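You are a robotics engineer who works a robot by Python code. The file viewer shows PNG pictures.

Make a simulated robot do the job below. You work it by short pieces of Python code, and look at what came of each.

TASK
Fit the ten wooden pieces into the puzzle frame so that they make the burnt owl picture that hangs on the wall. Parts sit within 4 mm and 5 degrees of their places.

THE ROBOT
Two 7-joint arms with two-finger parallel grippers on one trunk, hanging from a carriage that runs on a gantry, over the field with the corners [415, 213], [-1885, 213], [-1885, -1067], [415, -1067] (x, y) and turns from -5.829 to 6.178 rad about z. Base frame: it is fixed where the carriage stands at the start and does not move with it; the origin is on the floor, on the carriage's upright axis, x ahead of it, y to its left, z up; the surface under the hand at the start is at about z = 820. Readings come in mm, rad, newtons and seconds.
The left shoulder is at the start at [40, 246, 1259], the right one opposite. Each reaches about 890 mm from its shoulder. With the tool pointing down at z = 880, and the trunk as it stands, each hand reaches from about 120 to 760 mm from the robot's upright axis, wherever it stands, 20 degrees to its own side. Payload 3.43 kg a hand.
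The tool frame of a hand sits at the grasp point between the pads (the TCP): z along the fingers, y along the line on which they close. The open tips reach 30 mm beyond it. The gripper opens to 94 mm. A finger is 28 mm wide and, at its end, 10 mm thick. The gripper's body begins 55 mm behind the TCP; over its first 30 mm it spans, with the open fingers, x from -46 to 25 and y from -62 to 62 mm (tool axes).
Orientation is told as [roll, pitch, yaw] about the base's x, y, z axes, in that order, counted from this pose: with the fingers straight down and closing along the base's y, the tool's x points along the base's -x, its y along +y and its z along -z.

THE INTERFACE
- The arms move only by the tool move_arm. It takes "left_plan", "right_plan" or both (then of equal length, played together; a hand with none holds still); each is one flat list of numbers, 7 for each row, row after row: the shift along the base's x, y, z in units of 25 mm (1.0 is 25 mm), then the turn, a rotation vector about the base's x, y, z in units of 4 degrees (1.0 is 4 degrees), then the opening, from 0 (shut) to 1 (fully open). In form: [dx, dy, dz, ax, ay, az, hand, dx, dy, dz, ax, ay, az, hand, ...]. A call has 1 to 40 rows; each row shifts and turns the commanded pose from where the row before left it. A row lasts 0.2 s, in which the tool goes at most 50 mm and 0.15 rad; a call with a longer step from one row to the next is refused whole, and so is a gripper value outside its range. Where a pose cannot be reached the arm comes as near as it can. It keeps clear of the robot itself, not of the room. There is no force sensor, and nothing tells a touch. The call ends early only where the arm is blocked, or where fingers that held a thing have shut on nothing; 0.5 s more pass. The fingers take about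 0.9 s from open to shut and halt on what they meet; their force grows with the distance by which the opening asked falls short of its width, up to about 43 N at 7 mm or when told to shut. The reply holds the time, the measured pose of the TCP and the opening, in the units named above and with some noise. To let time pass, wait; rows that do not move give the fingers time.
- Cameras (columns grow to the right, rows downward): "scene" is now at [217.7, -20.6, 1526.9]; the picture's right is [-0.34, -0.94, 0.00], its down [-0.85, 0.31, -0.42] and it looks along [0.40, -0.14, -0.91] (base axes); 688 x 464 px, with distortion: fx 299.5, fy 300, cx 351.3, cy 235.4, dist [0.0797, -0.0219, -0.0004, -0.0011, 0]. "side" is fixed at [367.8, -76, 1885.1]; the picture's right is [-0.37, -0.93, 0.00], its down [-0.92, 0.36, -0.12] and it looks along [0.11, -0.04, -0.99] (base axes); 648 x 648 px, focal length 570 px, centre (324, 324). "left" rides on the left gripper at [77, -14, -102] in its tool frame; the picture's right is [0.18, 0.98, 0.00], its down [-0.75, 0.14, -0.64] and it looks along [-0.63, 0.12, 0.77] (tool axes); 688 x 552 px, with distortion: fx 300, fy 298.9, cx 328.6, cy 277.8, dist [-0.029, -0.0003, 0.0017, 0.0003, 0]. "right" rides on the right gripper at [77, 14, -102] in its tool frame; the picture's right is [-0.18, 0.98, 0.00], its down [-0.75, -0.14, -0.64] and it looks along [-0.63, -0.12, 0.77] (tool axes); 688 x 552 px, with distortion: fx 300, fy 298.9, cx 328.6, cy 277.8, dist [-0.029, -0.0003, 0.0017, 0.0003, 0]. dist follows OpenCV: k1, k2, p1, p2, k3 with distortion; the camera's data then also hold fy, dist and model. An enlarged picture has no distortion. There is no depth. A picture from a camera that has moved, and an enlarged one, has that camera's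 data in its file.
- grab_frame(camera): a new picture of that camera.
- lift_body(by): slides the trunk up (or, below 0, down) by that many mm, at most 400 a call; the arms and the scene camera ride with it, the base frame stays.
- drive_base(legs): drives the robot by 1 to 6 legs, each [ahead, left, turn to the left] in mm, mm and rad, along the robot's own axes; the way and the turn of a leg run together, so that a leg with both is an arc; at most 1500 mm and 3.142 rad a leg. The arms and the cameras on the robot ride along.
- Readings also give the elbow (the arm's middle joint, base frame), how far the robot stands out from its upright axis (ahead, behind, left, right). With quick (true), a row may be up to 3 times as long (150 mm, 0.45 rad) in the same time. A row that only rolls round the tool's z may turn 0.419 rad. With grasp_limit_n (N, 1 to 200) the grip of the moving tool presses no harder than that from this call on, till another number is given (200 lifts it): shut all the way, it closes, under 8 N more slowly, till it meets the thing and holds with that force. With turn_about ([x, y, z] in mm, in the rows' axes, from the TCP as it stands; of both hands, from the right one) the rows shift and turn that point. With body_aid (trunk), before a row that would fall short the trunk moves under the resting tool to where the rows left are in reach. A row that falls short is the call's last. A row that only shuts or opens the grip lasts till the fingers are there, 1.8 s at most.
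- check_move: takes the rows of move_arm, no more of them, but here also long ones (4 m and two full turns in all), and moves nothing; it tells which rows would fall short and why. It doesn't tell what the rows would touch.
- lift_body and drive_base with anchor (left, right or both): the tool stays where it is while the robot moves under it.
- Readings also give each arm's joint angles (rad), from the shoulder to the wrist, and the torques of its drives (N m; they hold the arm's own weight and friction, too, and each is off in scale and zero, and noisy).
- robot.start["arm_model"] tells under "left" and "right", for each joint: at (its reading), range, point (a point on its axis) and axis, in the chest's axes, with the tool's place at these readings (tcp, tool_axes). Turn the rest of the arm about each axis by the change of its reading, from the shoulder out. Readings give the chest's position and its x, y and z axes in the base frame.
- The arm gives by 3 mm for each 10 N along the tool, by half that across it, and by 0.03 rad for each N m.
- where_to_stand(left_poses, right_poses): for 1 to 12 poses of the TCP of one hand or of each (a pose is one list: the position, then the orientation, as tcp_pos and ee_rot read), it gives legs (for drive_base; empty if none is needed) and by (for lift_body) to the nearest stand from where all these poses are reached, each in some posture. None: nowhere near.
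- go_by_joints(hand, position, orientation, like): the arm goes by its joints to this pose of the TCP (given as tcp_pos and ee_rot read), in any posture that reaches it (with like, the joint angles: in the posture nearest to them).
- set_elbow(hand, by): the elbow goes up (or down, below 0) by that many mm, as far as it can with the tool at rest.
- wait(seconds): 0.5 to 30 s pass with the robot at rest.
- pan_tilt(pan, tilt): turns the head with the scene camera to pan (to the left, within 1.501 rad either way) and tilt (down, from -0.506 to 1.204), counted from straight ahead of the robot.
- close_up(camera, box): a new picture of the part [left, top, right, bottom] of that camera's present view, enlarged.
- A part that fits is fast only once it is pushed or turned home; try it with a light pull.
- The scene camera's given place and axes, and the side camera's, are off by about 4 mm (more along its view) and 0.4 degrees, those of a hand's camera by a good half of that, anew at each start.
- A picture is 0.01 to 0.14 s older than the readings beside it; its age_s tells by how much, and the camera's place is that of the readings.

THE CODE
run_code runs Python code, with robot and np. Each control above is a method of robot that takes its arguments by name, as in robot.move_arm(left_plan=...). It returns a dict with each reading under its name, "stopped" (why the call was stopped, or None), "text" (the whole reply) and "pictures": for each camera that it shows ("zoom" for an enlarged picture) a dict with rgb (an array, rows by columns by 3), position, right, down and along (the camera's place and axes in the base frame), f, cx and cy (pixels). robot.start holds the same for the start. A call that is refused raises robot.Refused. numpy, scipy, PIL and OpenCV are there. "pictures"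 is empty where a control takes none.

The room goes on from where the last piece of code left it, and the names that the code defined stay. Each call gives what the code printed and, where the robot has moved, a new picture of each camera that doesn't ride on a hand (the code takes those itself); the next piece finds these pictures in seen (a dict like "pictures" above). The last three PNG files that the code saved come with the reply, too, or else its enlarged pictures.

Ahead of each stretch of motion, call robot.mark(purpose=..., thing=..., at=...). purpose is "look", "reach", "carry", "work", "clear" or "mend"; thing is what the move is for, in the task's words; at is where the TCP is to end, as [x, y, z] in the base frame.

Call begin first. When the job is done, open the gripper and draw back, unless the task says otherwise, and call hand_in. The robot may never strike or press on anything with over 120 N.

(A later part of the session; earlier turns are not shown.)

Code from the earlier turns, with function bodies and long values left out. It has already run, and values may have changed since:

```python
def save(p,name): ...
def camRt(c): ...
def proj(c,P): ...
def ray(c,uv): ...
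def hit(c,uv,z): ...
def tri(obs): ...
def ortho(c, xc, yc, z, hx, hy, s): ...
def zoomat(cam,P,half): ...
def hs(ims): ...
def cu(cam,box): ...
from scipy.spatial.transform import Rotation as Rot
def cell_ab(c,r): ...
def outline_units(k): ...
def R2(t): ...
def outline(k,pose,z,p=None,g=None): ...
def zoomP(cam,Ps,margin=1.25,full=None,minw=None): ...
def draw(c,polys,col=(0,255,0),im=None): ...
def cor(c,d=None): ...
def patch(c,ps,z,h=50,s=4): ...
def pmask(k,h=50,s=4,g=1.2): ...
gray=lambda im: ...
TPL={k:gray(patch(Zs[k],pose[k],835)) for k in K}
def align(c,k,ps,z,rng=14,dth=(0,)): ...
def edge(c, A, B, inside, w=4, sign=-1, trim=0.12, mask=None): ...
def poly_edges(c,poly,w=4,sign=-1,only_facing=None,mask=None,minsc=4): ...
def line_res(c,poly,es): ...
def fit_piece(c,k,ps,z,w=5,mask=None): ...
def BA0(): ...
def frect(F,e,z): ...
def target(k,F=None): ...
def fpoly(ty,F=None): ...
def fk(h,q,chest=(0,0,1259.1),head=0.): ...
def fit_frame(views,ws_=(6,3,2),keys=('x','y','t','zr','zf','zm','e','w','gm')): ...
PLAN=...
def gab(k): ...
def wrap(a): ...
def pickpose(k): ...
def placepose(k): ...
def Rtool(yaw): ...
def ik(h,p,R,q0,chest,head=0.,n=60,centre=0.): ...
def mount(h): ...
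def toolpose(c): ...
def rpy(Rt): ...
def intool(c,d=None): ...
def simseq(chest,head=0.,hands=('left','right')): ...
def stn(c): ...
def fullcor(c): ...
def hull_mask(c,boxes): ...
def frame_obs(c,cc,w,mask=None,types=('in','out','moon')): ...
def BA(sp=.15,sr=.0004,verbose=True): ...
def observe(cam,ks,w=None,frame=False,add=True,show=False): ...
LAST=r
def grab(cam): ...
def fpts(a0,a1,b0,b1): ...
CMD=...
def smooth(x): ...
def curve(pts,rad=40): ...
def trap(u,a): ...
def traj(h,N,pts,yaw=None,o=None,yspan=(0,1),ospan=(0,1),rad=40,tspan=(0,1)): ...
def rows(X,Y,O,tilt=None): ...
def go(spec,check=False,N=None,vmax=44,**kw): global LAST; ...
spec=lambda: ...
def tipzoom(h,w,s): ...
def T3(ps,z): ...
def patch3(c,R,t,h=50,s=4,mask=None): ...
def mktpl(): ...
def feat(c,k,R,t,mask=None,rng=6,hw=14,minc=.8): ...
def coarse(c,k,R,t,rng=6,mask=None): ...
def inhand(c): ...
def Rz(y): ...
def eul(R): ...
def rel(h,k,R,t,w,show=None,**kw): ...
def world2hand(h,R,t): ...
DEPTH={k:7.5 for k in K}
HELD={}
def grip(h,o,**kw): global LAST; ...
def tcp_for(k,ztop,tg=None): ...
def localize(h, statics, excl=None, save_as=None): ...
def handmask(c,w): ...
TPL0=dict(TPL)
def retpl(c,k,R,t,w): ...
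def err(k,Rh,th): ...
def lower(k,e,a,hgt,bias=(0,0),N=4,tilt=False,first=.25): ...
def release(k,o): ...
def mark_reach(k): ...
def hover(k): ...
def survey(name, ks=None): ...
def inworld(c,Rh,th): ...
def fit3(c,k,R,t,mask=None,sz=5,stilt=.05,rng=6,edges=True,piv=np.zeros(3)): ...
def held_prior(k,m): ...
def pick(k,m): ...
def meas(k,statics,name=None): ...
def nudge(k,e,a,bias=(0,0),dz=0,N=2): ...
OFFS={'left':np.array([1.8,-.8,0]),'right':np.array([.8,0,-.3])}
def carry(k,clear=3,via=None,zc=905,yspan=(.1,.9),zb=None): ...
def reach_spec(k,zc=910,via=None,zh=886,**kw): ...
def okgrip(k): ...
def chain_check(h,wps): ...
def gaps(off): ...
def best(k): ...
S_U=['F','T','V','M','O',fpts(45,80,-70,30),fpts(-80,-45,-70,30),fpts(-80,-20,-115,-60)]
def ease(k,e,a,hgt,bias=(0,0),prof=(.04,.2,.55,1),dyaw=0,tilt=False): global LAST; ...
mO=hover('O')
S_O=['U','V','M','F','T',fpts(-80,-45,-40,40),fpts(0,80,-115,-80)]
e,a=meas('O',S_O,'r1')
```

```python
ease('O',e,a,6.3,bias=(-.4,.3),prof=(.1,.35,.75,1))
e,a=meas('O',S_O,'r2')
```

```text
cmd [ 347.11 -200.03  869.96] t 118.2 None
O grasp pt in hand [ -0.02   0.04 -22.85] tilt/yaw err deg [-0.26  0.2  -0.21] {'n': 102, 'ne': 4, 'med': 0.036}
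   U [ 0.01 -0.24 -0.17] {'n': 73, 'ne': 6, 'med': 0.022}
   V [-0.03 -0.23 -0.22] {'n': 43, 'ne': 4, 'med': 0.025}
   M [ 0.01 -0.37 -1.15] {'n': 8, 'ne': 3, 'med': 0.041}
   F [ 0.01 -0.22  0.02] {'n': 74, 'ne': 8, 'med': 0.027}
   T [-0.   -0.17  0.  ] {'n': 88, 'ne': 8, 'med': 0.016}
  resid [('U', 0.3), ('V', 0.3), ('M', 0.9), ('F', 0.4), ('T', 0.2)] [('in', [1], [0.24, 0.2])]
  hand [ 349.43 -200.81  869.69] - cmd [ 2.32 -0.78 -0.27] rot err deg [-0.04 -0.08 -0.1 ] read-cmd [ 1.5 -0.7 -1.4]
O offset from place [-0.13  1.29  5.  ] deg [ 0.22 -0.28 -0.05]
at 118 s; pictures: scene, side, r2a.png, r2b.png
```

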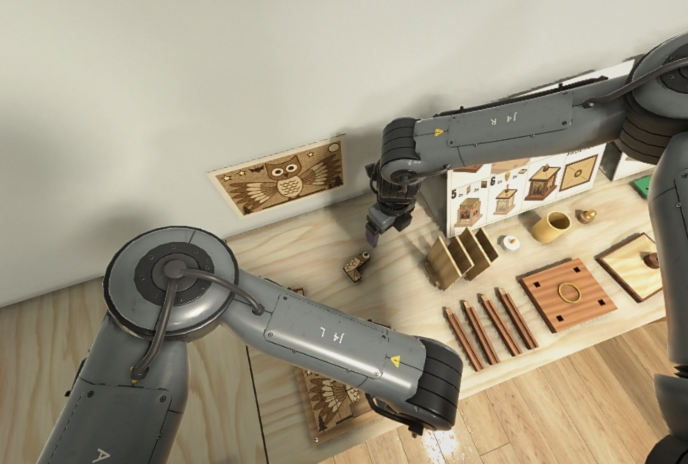

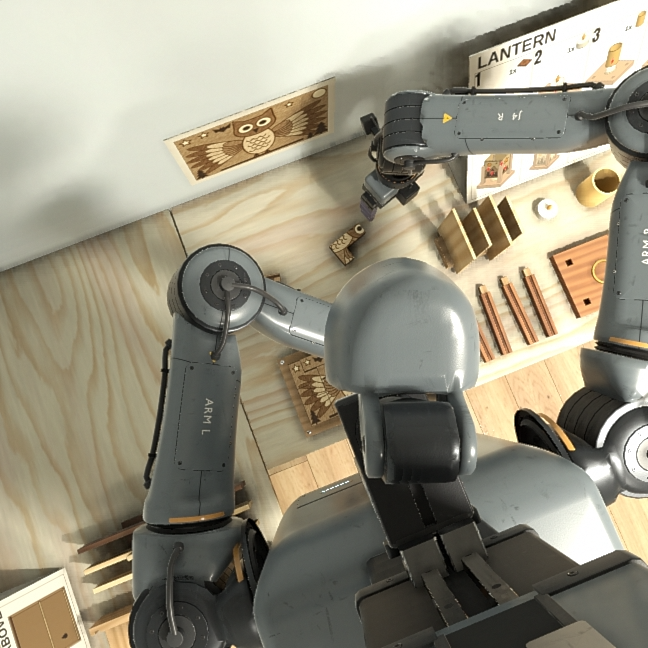

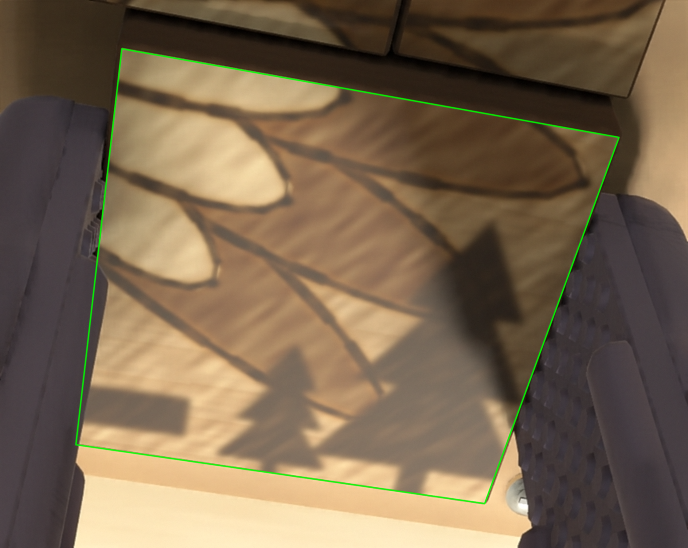

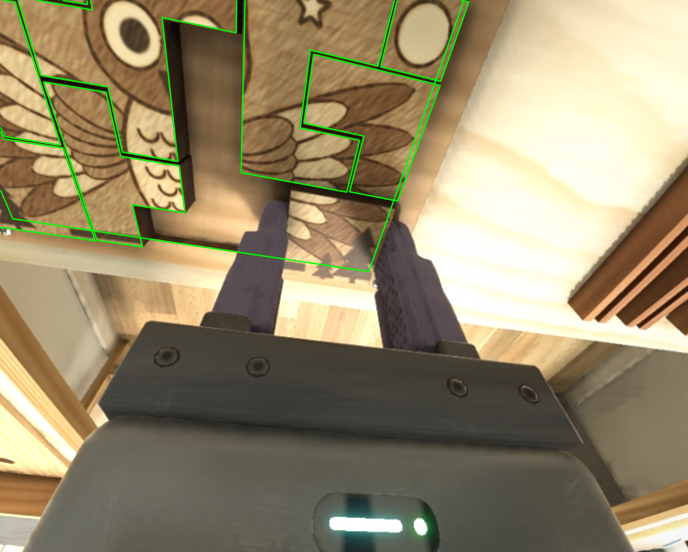

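```python
def ease(k,e,a,hgt,bias=(0,0),prof=(.04,.2,.55,1),dyaw=0,tilt=False,lat=None):
    global LAST
    h=PLAN[k][0]; C=CMD[h]; v=Rz(C['y'])@HELD[k][1]; rv=np.r_[-a[:2]*tilt,dyaw-a[2]]
    d=np.r_[bias,hgt]-e-(Rot.from_rotvec(rv).apply(v)-v); R=np.zeros((len(prof),7))
    R[:,:2]=np.diff(np.r_[0,lat or [1]*len(prof)])[:,None]*d[:2]/25; R[0,3:6]=np.degrees(rv)/4; R[:,2]=np.diff(np.r_[0,prof])*d[2]/25; R[:,6]=C['o']/94
    LAST=r=robot.move_arm(**{h+'_plan':R.ravel().tolist()}); C.update(p=C['p']+d,y=C['y']+rv[2]); print('cmd',C['p'].round(2),'t',r['time_s'],r['stopped'])
ease('O',e,a,.2,bias=(0,-.4),prof=(.5,.9,1),lat=(.15,.7,1))
e,a=meas('O',S_O,'r3')
```

```text
cmd [ 347.24 -201.72  865.16] t 119.1 None
O grasp pt in hand [ -0.02   0.03 -22.85] tilt/yaw err deg [-0.26  0.2  -0.21] {'n': 104, 'ne': 4, 'med': 0.038}
   U [-0.79 -0.64  0.14] {'n': 71, 'ne': 6, 'med': 0.023}
   V [-0.82 -0.65  0.01] {'n': 43, 'ne': 4, 'med': 0.028}
   M [-0.76 -0.75 -0.77] {'n': 5, 'ne': 3, 'med': 0.036}
   F [-0.8  -0.62  0.4 ] {'n': 73, 'ne': 7, 'med': 0.028}
   T [-0.83 -0.58  0.45] {'n': 88, 'ne': 8, 'med': 0.017}
  resid [('U', 0.3), ('V', 0.3), ('M', 1.0), ('F', 0.4), ('T', 0.3)] [('in', [1], [0.26, 0.22])]
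  hand [ 348.87 -202.77  865.51] - cmd [ 1.62 -1.05  0.35] rot err deg [-0.02 -0.06 -0.14] read-cmd [ 0.5 -1.9  0.8]
O offset from place [-0.7  -0.66  0.83] deg [ 0.24 -0.26 -0.05]
at 119 s; pictures: scene, side, r3a.png, r3b.png
```

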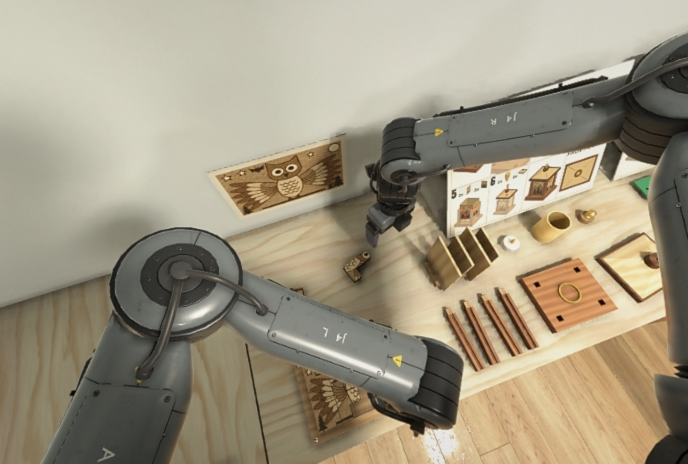

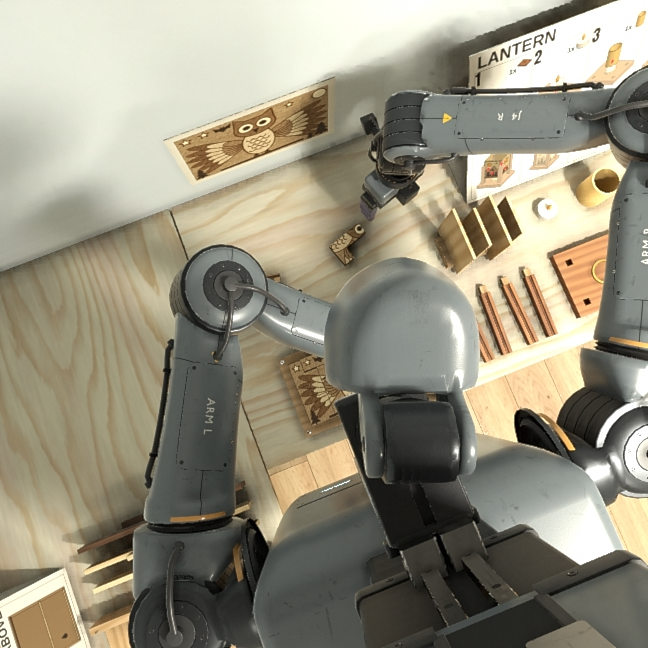

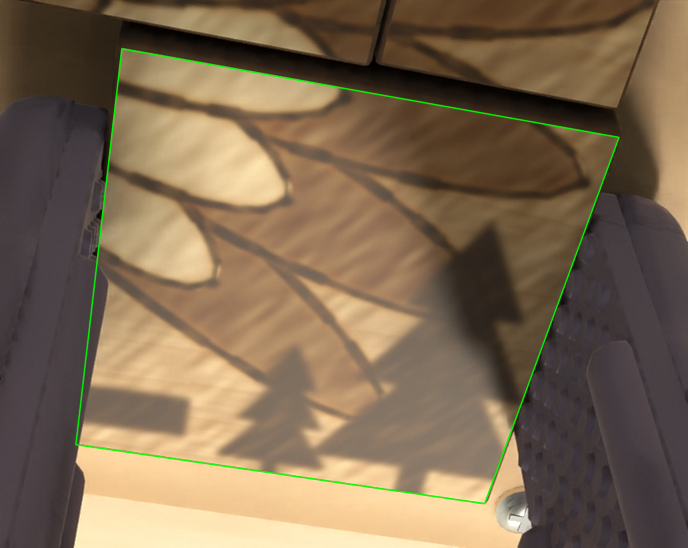

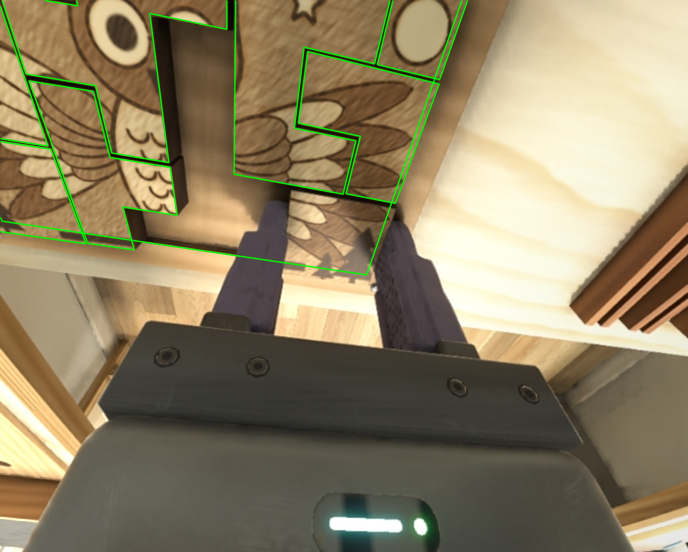

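```python
PLAN['I3']=('left',-270,(4.23,4),23)
release('O',56)
mark_reach('I3'); go({'left':reach_spec('I3',zc=905,yspan=(.22,.95),ospan=(.4,1))},vmax=36)
TPL['O']=TPL0['O']
survey('s8.png'); mI3=hover('I3'); BI3=best('I3')
```

```text
opening 56.5 t 119.9 None
left 16 cmd [607.84 -37.72 886.  ] -1.7729 read [609.7, -37.5, 887.0] [-0.002, -0.003, -1.774] 36.4 [1.616, 0.333, -1.963, 1.754, -1.189, -0.024, 1.208] [540.1, 218.4, 1261.8]
t 123.6 chest [169.4, -109.4, 1258.4] stopped None
V in frame: off [ 0.44 -0.19] -0.55 {'n': 41, 'ne': 4, 'med': 0.017}
P in frame: off [-0.45 -0.3 ] 0.08 {'n': 117, 'ne': 6, 'med': 0.021}
T in frame: off [0.06 0.3 ] 0.13 {'n': 90, 'ne': 8, 'med': 0.014}
S in frame: off [-0.67  0.36] -0.2 {'n': 109, 'ne': 8, 'med': 0.014}
I2 in frame: off [0.38 0.21] -0.18 {'n': 64, 'ne': 3, 'med': 0.014}
F in frame: off [0.54 0.6 ] -0.13 {'n': 110, 'ne': 9, 'med': 0.019}
U in frame: off [ 0.23 -0.49] -0.31 {'n': 129, 'ne': 8, 'med': 0.013}
O in frame: off [-0.49 -0.62] 0.03 {'n': 144, 'ne': 4, 'med': 0.017}
I3 grasp pt in hand [  0.61  -0.31 -53.32] tilt/yaw err deg [-0.04 -0.02  0.02] {'n': 68, 'ne': 3, 'med': 0.022}
best {'I3': ([0.12, -0.19], 0.08, 1.0), 'L': ([0.25, 0.01], 0.01, 0.97)}
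at 124 s; pictures: scene, side, s8.png, hover_I3.png
```

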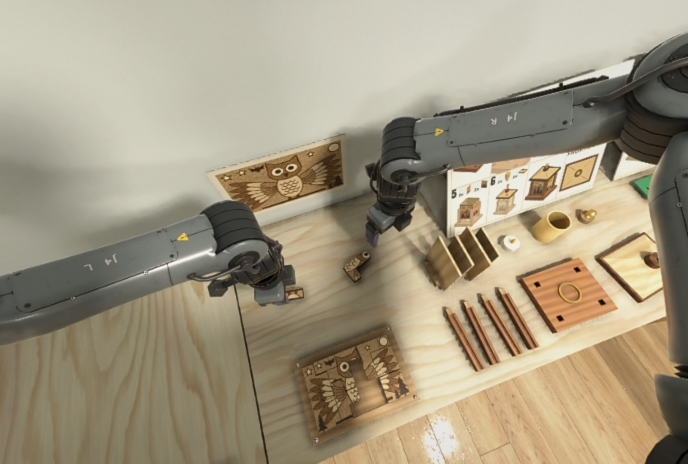

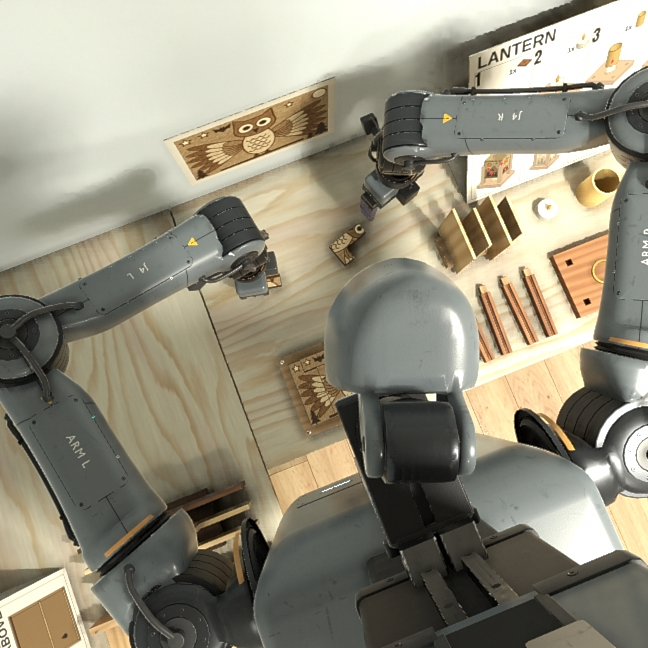

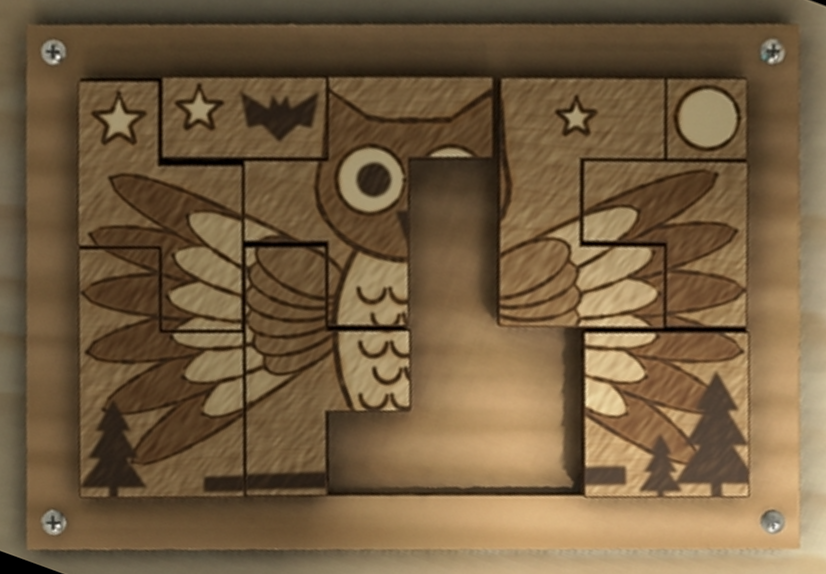

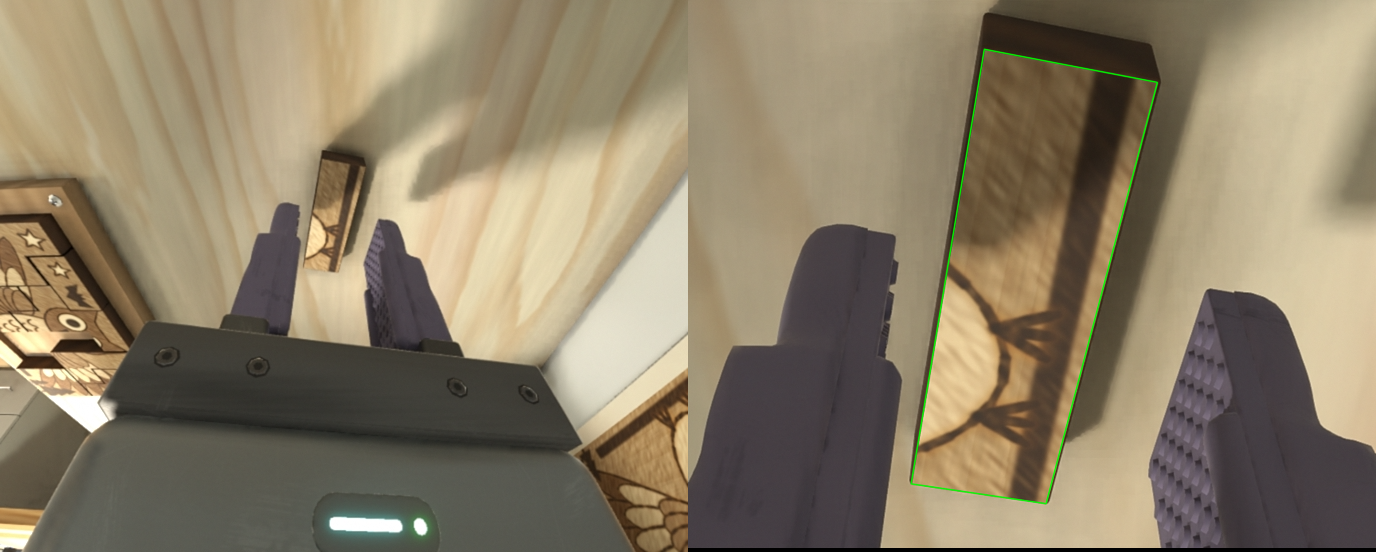

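```python
pick('I3',mI3); okgrip('I3')
carry('I3',clear=3.5,zc=902,yspan=(.1,.92))
S_3=['U','F','T','O','P',fpts(-80,-45,-100,-30),fpts(45,80,-60,40)]
e,a=meas('I3',S_3,'t1')
```

```text
left 4 cmd [607.41 -38.25 855.18] -1.7727 read [608.5, -39.5, 855.2] [-0.002, -0.005, -1.774] 36.4 [1.555, 0.316, -1.991, 1.702, -1.148, -0.066, 1.175] [541.4, 213.6, 1241.2]
t 124.8 chest [169.4, -109.3, 1258.4] stopped None
opening 22.2 t 126.2 None
I3 grasp pt in hand [  0.09  -0.01 -21.42] tilt/yaw err deg [-0.03 -0.05 -0.01] {'n': 32, 'ne': 3, 'med': 0.026}
left 28 cmd [ 336.29 -146.96  880.75] 1.5711 read [337.5, -147.9, 880.5] [0.0, 0.002, 1.571] 22.2 [1.616, -0.243, -2.004, 2.189, -1.176, -0.216, -0.761] [531.4, 27.7, 1257.8]
t 132.3 chest [169.3, -109.4, 1258.8] stopped None
I3 grasp pt in hand [  0.09  -0.01 -21.41] tilt/yaw err deg [ 0.17  0.03 -0.04] {'n': 27, 'ne': 3, 'med': 0.022}
   U [-0.71 -1.53 -0.35] {'n': 123, 'ne': 6, 'med': 0.024}
   F [-0.58 -1.52 -0.33] {'n': 107, 'ne': 9, 'med': 0.022}
   T [-0.65 -1.5  -0.23] {'n': 14, 'ne': 4, 'med': 0.009}
   O [-0.82 -1.48 -0.4 ] {'n': 142, 'ne': 4, 'med': 0.024}
   P [-0.98 -1.01  0.  ] {'n': 0, 'ne': 2, 'med': 0.011}
  resid [('U', 0.4), ('F', 0.4), ('T', 0.3), ('O', 0.3)] []
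  hand [ 337.48 -148.24  880.38] - cmd [ 1.2  -1.27 -0.37] rot err deg [-0.05  0.11 -0.02] read-cmd [ 1.2 -0.9 -0.3]
I3 offset from place [-0.15 -0.49 17.13] deg [-0.08  0.28 -0.05]
at 132 s; pictures: scene, side, held_I3.png, t1a.png, t1b.png
```

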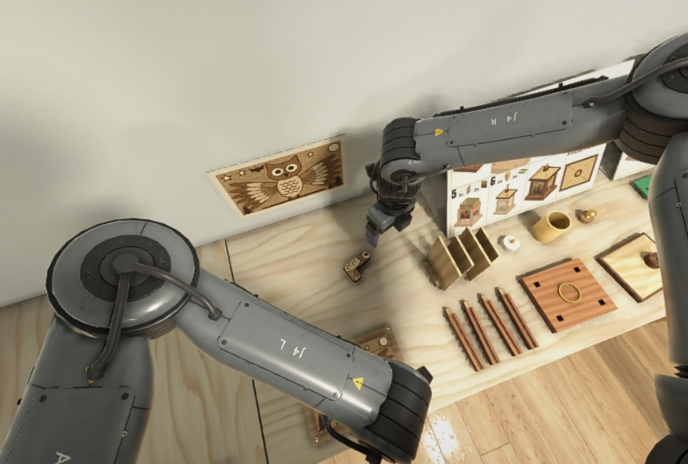

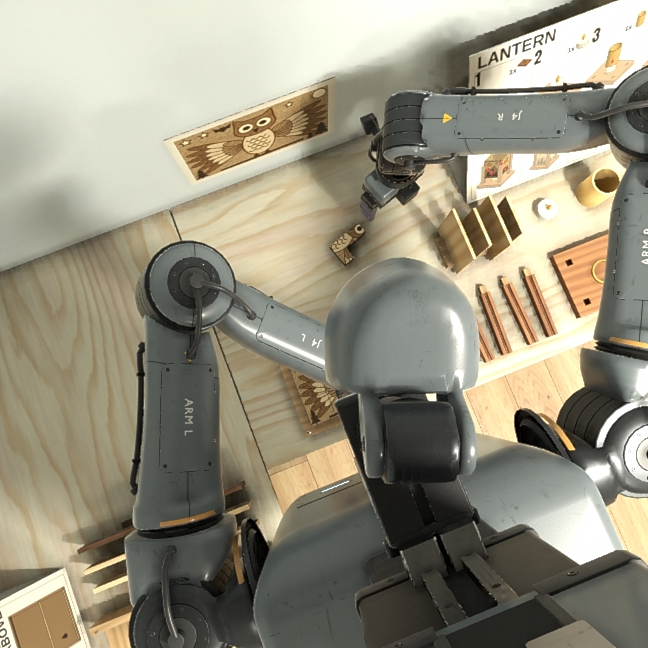

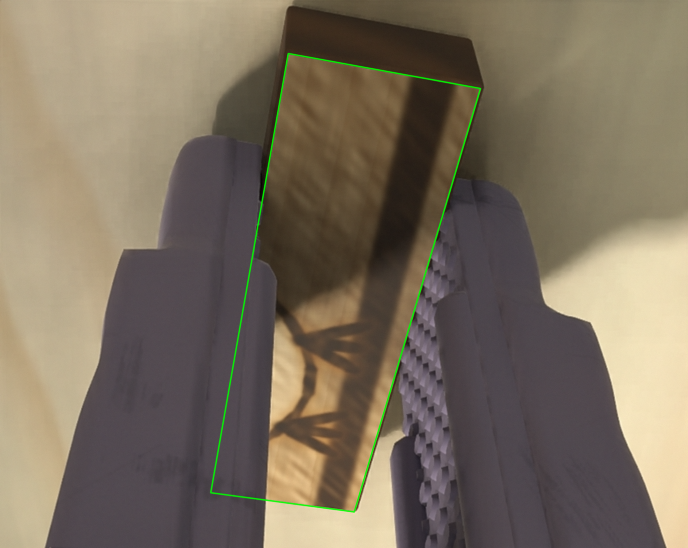

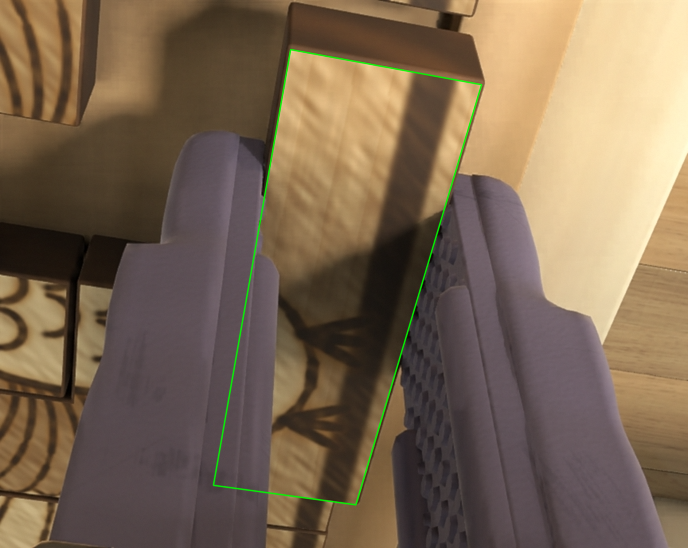

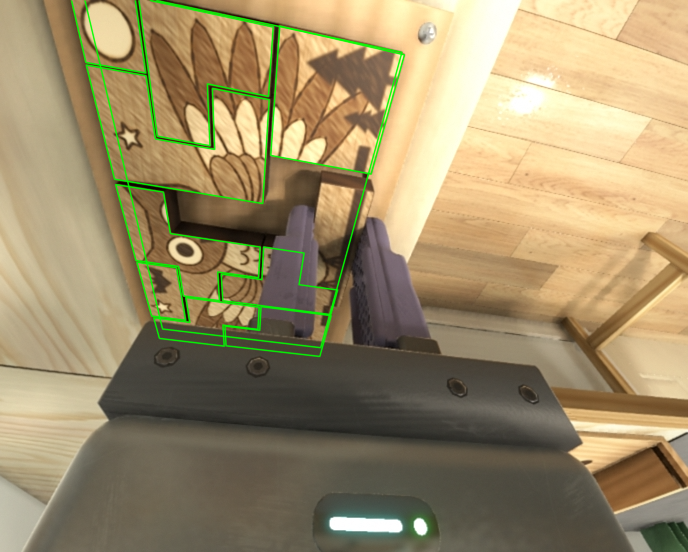

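```python
ease('I3',e,a,7,bias=(-.25,-.2),prof=(.1,.35,.75,1))
S_3=['U','F','T','O','V']
e,a=meas('I3',S_3,'t2')
```

```text
cmd [ 336.19 -146.68  870.62] t 133.4 None
I3 grasp pt in hand [  0.1   -0.   -21.41] tilt/yaw err deg [ 0.38  0.03 -0.03] {'n': 27, 'ne': 4, 'med': 0.03}
   U [-1.06 -1.36  0.37] {'n': 124, 'ne': 6, 'med': 0.024}
   F [-0.87 -1.34  0.4 ] {'n': 104, 'ne': 8, 'med': 0.022}
   T [-0.9  -1.26  0.44] {'n': 12, 'ne': 3, 'med': 0.014}
   O [-1.17 -1.23  0.18] {'n': 138, 'ne': 4, 'med': 0.021}
   V [-1.18 -1.44  0.47] {'n': 39, 'ne': 4, 'med': 0.032}
  resid [('U', 0.4), ('F', 0.4), ('T', 0.3), ('O', 0.3), ('V', 0.6)] []
  hand [ 337.72 -148.32  870.4 ] - cmd [ 1.54 -1.64 -0.22] rot err deg [-0.02  0.12 -0.04] read-cmd [ 0.3 -0.7  0.1]
I3 offset from place [ 0.09 -0.55  7.14] deg [-0.06  0.5  -0.02]
at 133 s; pictures: scene, side, t2a.png, t2b.png
```

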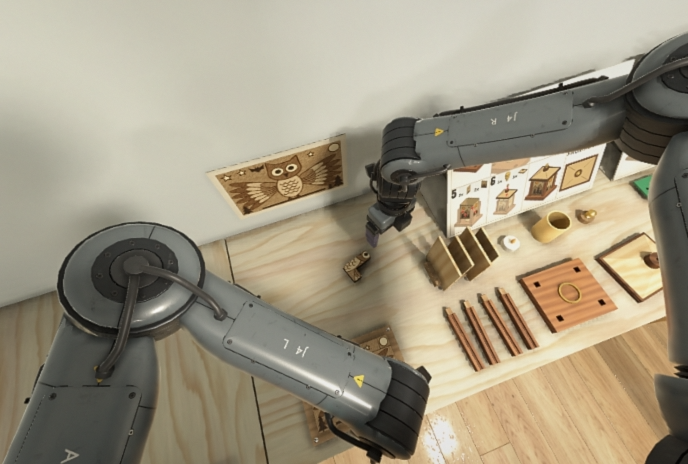

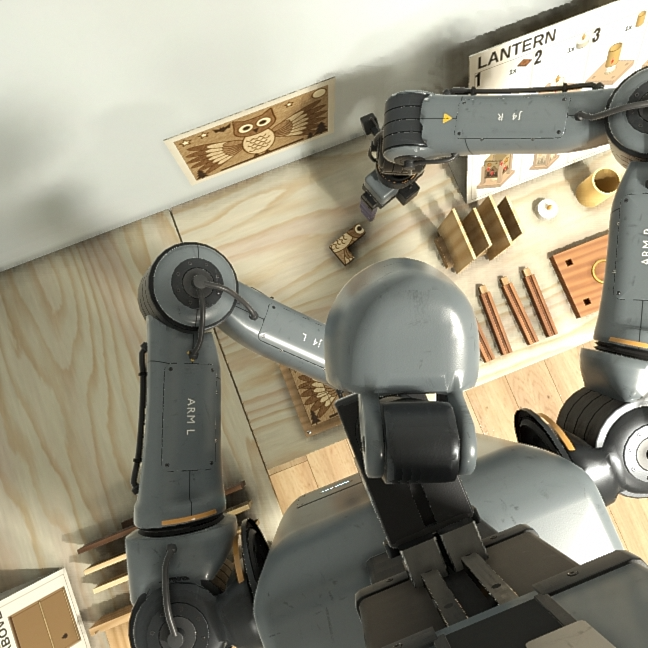

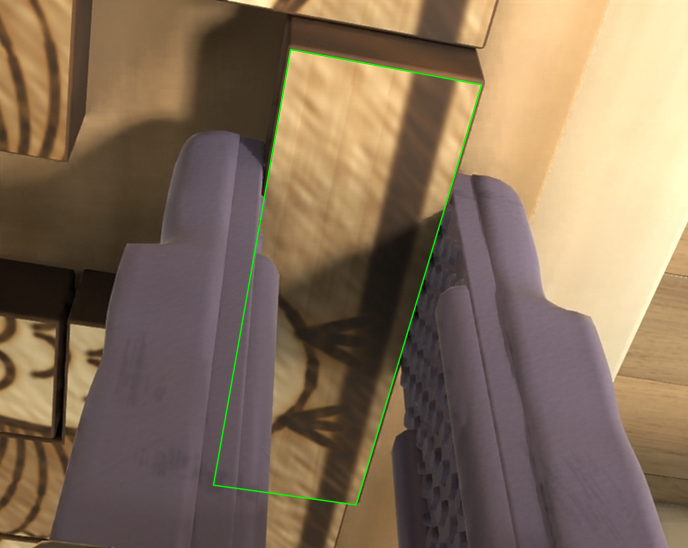

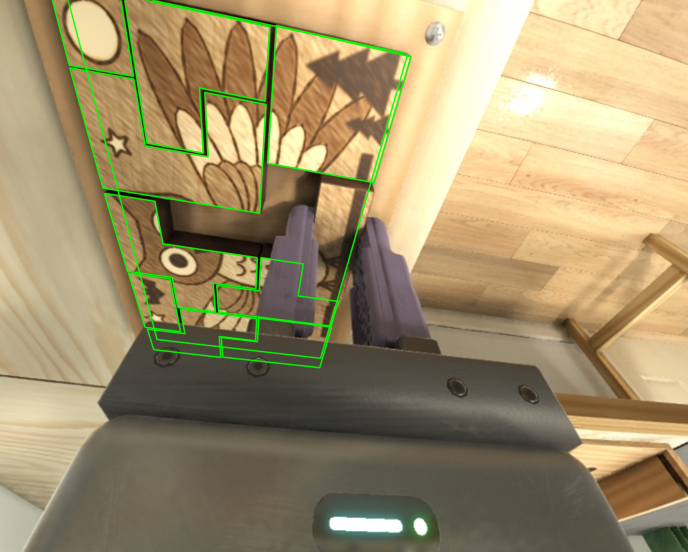

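```python
ease('I3',e,a,.2,bias=(-.5,-.3),prof=(.45,.8,.97,1),lat=(0,0,.6,1))
e,a=meas('I3',S_3,'t3')
```

```text
cmd [ 335.6  -146.42  863.68] t 134.3 None
I3 grasp pt in hand [  0.09  -0.01 -21.41] tilt/yaw err deg [-0.06 -0.02 -0.01] {'n': 27, 'ne': 4, 'med': 0.024}
   U [ 0.55 -0.33 -0.05] {'n': 127, 'ne': 6, 'med': 0.025}
   F [ 0.6  -0.29 -0.17] {'n': 95, 'ne': 8, 'med': 0.022}
   T [ 0.52 -0.3  -0.3 ] {'n': 6, 'ne': 3, 'med': 0.012}
   O [ 0.52 -0.36 -0.23] {'n': 138, 'ne': 4, 'med': 0.021}
   V [ 0.53 -0.44  0.07] {'n': 39, 'ne': 4, 'med': 0.036}
  resid [('U', 0.4), ('F', 0.4), ('T', 0.3), ('O', 0.3), ('V', 0.8)] []
  hand [ 337.28 -147.    863.39] - cmd [ 1.68 -0.58 -0.29] rot err deg [-0.08  0.09 -0.09] read-cmd [ 0.9  0.5 -1. ]
I3 offset from place [-0.34  0.74  0.14] deg [-0.06  0.02 -0.03]
at 134 s; pictures: scene, side, t3a.png, t3b.png
```

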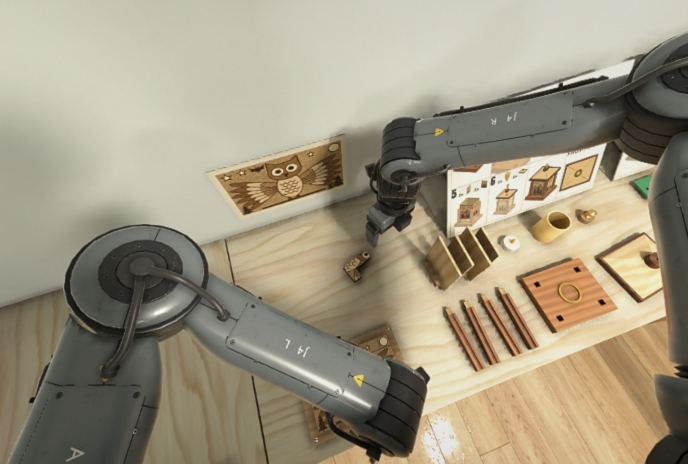

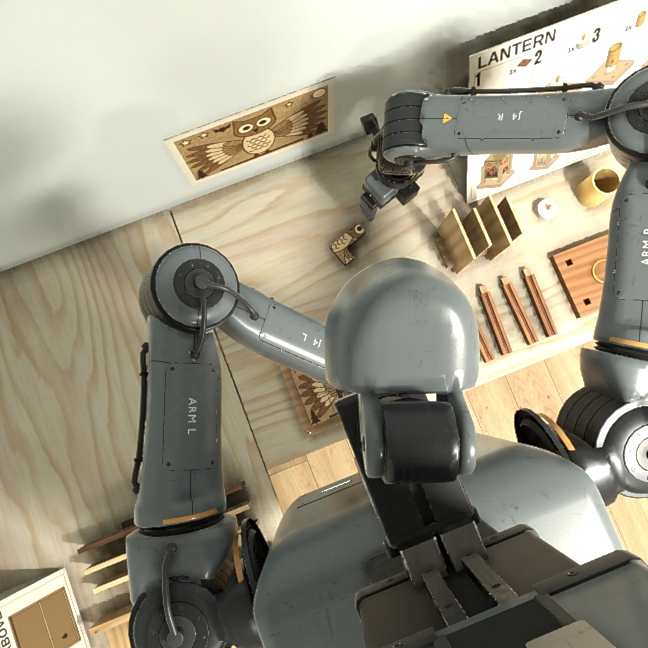

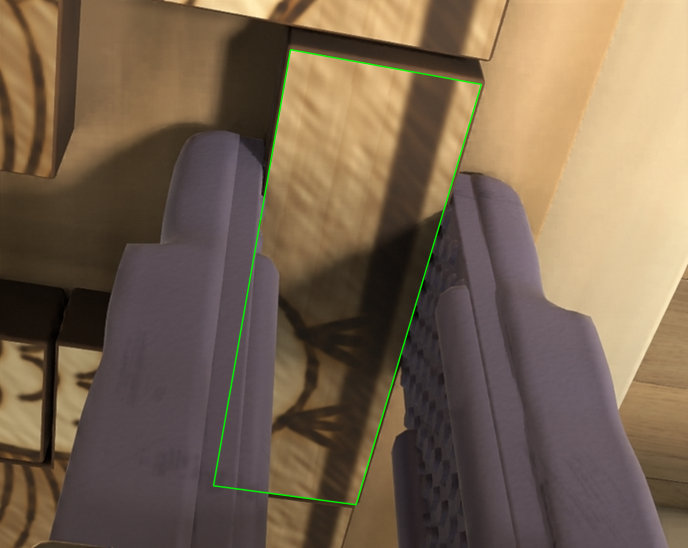

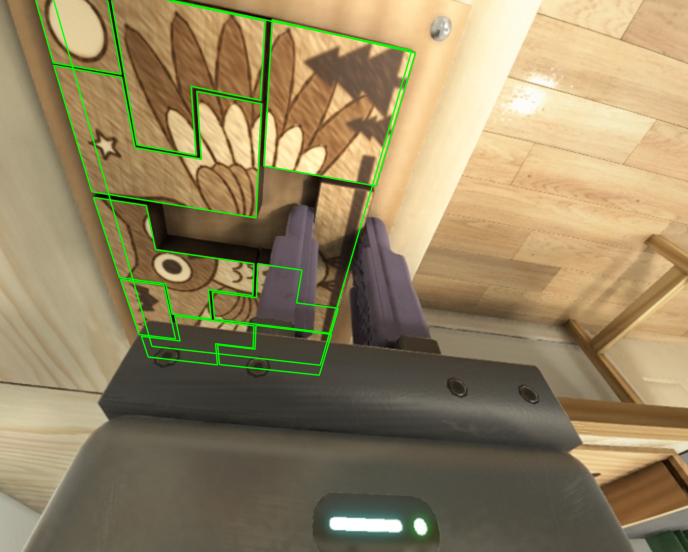

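```python
release('I3',33)
DEPTH['L']=4.5
mark_reach('L'); C=CMD['left']; aL,yL=pickpose('L')
go({'left':dict(pts=[np.r_[C['p'][:2],905],[530,130,950]],o=94,ospan=(.45,1),rad=35),
    'right':dict(pts=[np.r_[aL,884]],yaw=yL,tspan=(.35,1))},vmax=36)
TPL['I3']=TPL0['I3']
survey('s9.png'); mL=hover('L'); BL=best('L')
```

```text
opening 32.3 t 135.1 None
left 16 cmd [530. 130. 950.] 1.5722 read [528.6, 129.3, 949.3] [0.0, 0.002, 1.569] 93.8 [1.963, 0.859, -2.213, 2.269, -1.15, -0.014, -1.815] [439.3, 374.3, 1333.8]
right 16 cmd [ 622.95 -226.09  884.  ] -2.825 read [622.0, -225.3, 883.5] [-0.001, -0.002, -2.823] 83.5 [1.719, 0.382, -2.124, 1.775, -1.054, 0.038, -0.529] [533.2, -457.2, 1290.3]
t 138.6 chest [169.4, -109.4, 1259.1] stopped None
V in frame: off [ 0.44 -0.18] -0.56 {'n': 41, 'ne': 4, 'med': 0.016}
P in frame: off [-0.41 -0.29] 0.07 {'n': 118, 'ne': 6, 'med': 0.021}
T in frame: off [0.08 0.31] 0.11 {'n': 90, 'ne': 8, 'med': 0.013}
S in frame: off [-0.64  0.36] -0.21 {'n': 109, 'ne': 8, 'med': 0.014}
I2 in frame: off [0.41 0.2 ] -0.19 {'n': 64, 'ne': 3, 'med': 0.013}
F in frame: off [0.55 0.6 ] -0.15 {'n': 111, 'ne': 9, 'med': 0.02}
U in frame: off [ 0.23 -0.49] -0.32 {'n': 128, 'ne': 8, 'med': 0.013}
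O in frame: off [-0.5  -0.58] 0.01 {'n': 144, 'ne': 4, 'med': 0.016}
I3 in frame: off [-0.4   0.48] 0.03 {'n': 77, 'ne': 4, 'med': 0.024}
L grasp pt in hand [  0.05   0.21 -50.99] tilt/yaw err deg [ 0.17 -0.01 -0.17] {'n': 97, 'ne': 6, 'med': 0.018}
best {'L': ([-0.02, 0.02], 0.05, 1.22)}
at 139 s; pictures: scene, side, s9.png, hover_L.png
```

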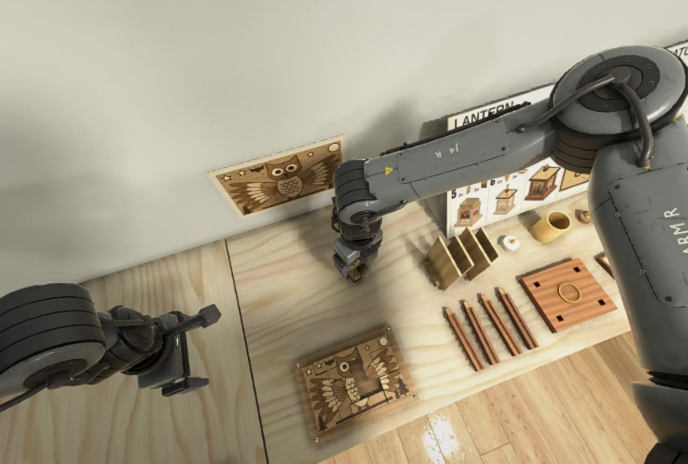

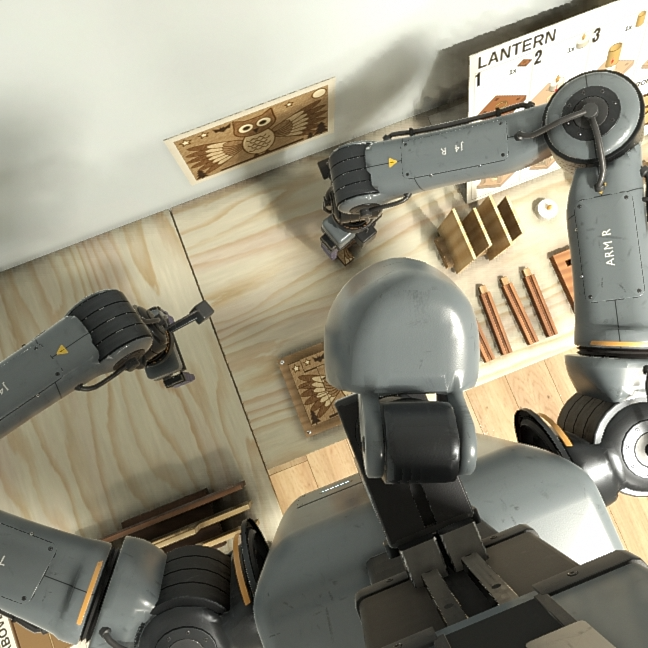

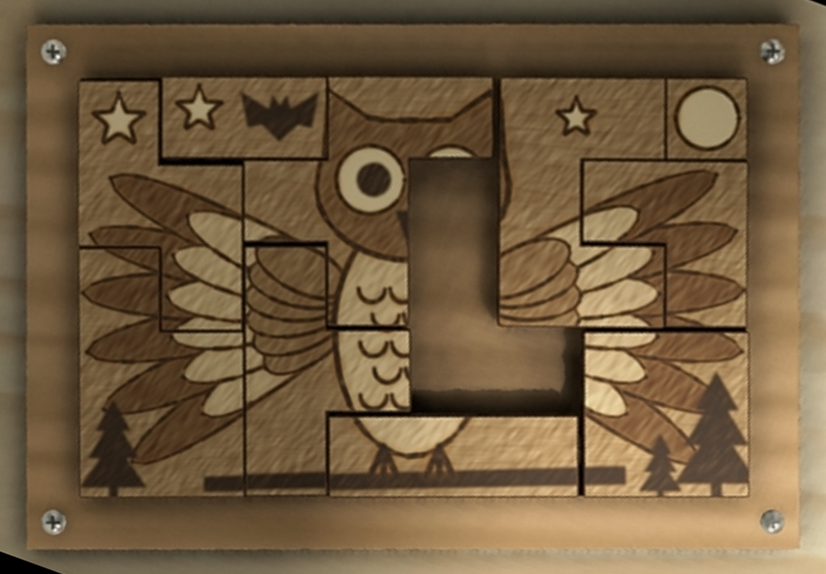

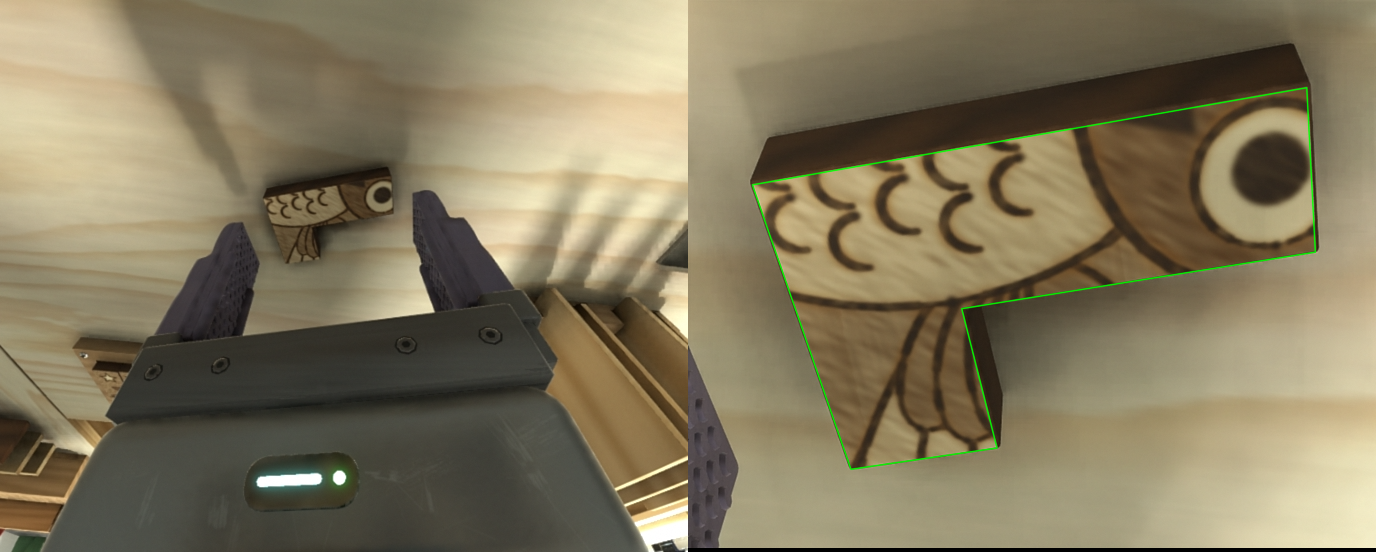

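```python
DEPTH['L']=4.2
pick('L',mL); okgrip('L'); assert HELD['L'][2][2]>-27.2
OFFS['right']=np.array([.3,-.3,0])
carry('L',clear=3.5,zc=906,yspan=(.15,.9))
S_L=['F','T','I2','P','S','U','O']
e,a=meas('L',S_L,'u1')
```

```text
right 4 cmd [ 622.97 -226.3   858.81] -2.8279 read [622.2, -224.4, 858.7] [-0.003, 0.0, -2.83] 83.5 [1.667, 0.365, -2.142, 1.728, -1.025, 0.01, -0.546] [535.0, -454.4, 1273.2]
t 139.7 chest [169.4, -109.4, 1259.1] stopped None
opening 71.0 t 141.3 None
L grasp pt in hand [  1.59  -0.08 -25.49] tilt/yaw err deg [ 0.22 -0.01  0.16] {'n': 92, 'ne': 3, 'med': 0.019}
right 14 cmd [ 385.38 -143.86  884.85] -1.5735 read [385.2, -143.4, 884.7] [-0.001, 0.001, -1.574] 71.0 [1.728, -0.005, -2.115, 2.307, -1.049, -0.23, -0.935] [546.6, -329.8, 1296.5]
t 144.5 chest [169.4, -109.4, 1258.5] stopped None
L grasp pt in hand [  1.58  -0.09 -25.48] tilt/yaw err deg [ 0.33 -0.06  0.19] {'n': 91, 'ne': 4, 'med': 0.034}
   F [-0.32  0.15  0.93] {'n': 91, 'ne': 8, 'med': 0.029}
   T [-0.4   0.22  0.89] {'n': 86, 'ne': 7, 'med': 0.019}
   I2 [-0.31  0.26  0.89] {'n': 61, 'ne': 3, 'med': 0.021}
   P [-0.4   0.29  0.79] {'n': 83, 'ne': 4, 'med': 0.024}
   S [-0.32  0.23  0.9 ] {'n': 43, 'ne': 4, 'med': 0.029}
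   U [-0.38  0.22  1.03] {'n': 28, 'ne': 6, 'med': 0.019}
   O [-0.43  0.25  1.08] {'n': 45, 'ne': 3, 'med': 0.012}
  resid [('F', 0.5), ('T', 0.3), ('I2', 0.5), ('P', 0.3), ('S', 0.4), ('U', 0.3), ('O', 0.2)] []
  hand [ 385.75 -143.02  884.76] - cmd [ 0.36  0.85 -0.09] rot err deg [-0.08  0.05  0.  ] read-cmd [-0.2  0.5 -0.2]
L offset from place [ 0.03  1.12 17.42] deg [-0.13 -0.29  0.03]
at 145 s; pictures: scene, side, held_L.png, u1a.png, u1b.png
```

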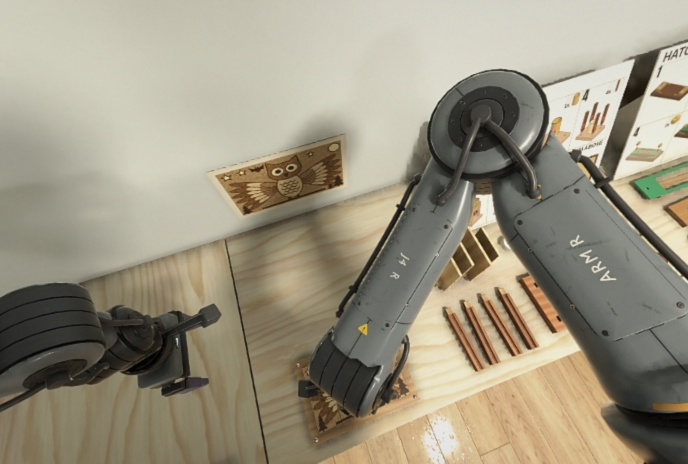

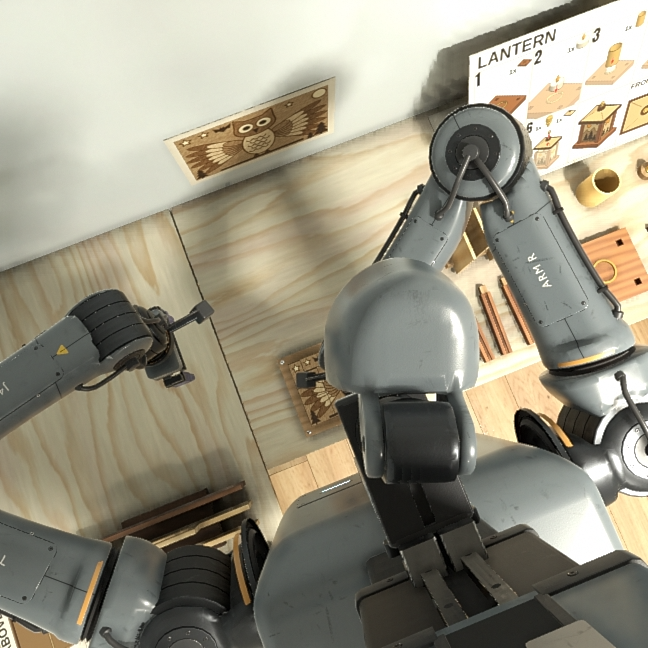

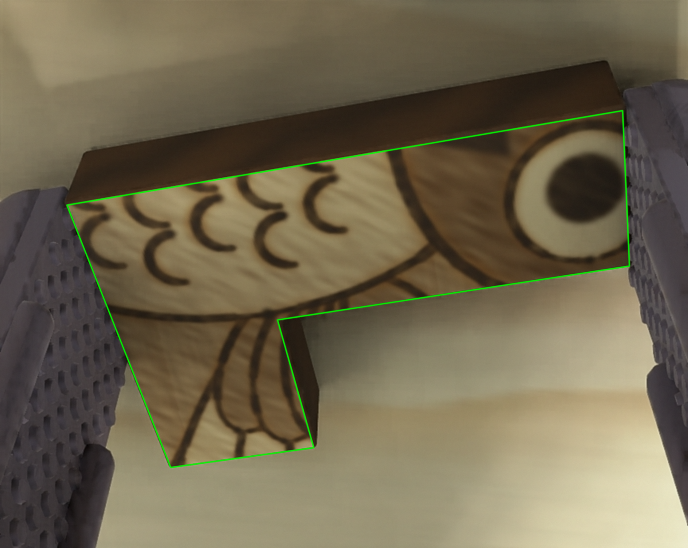

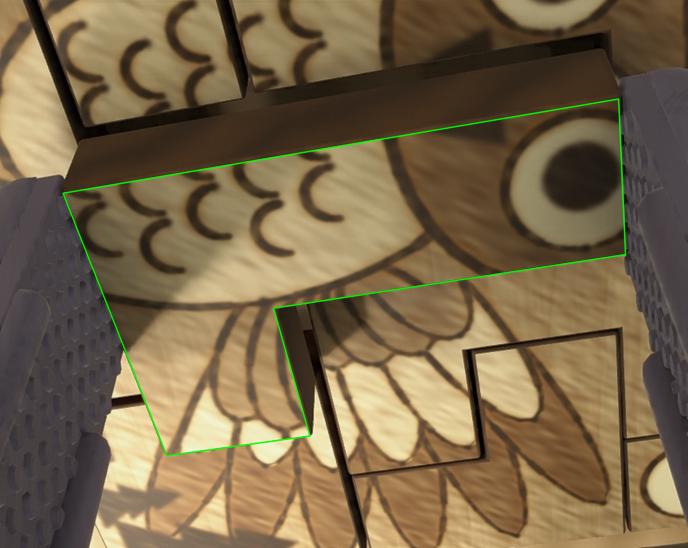

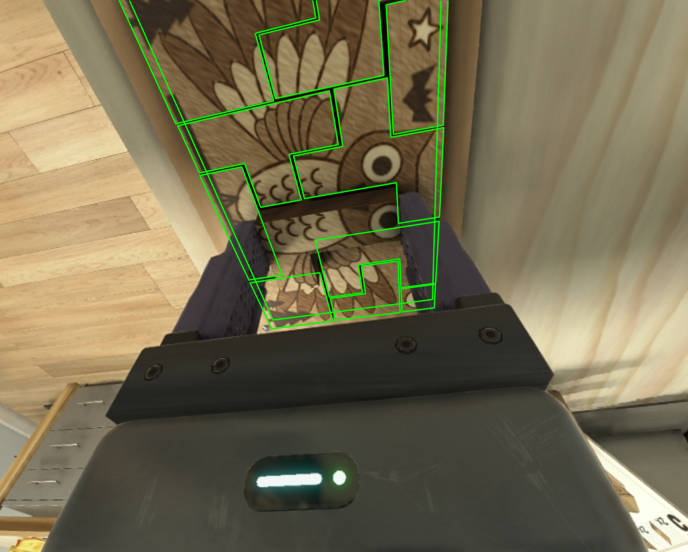

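```python
ease('L',e,a,10.5,bias=(0,.1),prof=(.05,.25,.65,1))
e,a=meas('L',S_L,'u2')
```

```text
cmd [ 385.35 -144.88  877.93] t 145.8 None
L grasp pt in hand [  1.58  -0.09 -25.48] tilt/yaw err deg [ 0.33 -0.03  0.18] {'n': 90, 'ne': 4, 'med': 0.033}
   F [-0.09 -0.06  0.19] {'n': 90, 'ne': 8, 'med': 0.027}
   T [-0.17 -0.07  0.2 ] {'n': 87, 'ne': 7, 'med': 0.018}
   I2 [-0.12  0.1   0.17] {'n': 59, 'ne': 2, 'med': 0.019}
   P [-0.23 -0.01  0.07] {'n': 76, 'ne': 4, 'med': 0.024}
   S [-0.15  0.01  0.16] {'n': 42, 'ne': 4, 'med': 0.029}
   U [0.16 0.07 0.38] {'n': 29, 'ne': 6, 'med': 0.016}
   O [-0.06 -0.06  0.35] {'n': 41, 'ne': 2, 'med': 0.015}
  resid [('F', 0.5), ('T', 0.3), ('I2', 0.5), ('P', 0.4), ('S', 0.4), ('U', 1.0), ('O', 0.3)] []
  hand [ 386.38 -144.48  878.51] - cmd [1.03 0.4  0.58] rot err deg [-0.08  0.05  0.03] read-cmd [ 0.  -0.3  0.6]
L offset from place [ 0.66 -0.35 11.17] deg [-0.11 -0.28  0.01]
at 146 s; pictures: scene, side, u2a.png, u2b.png
```

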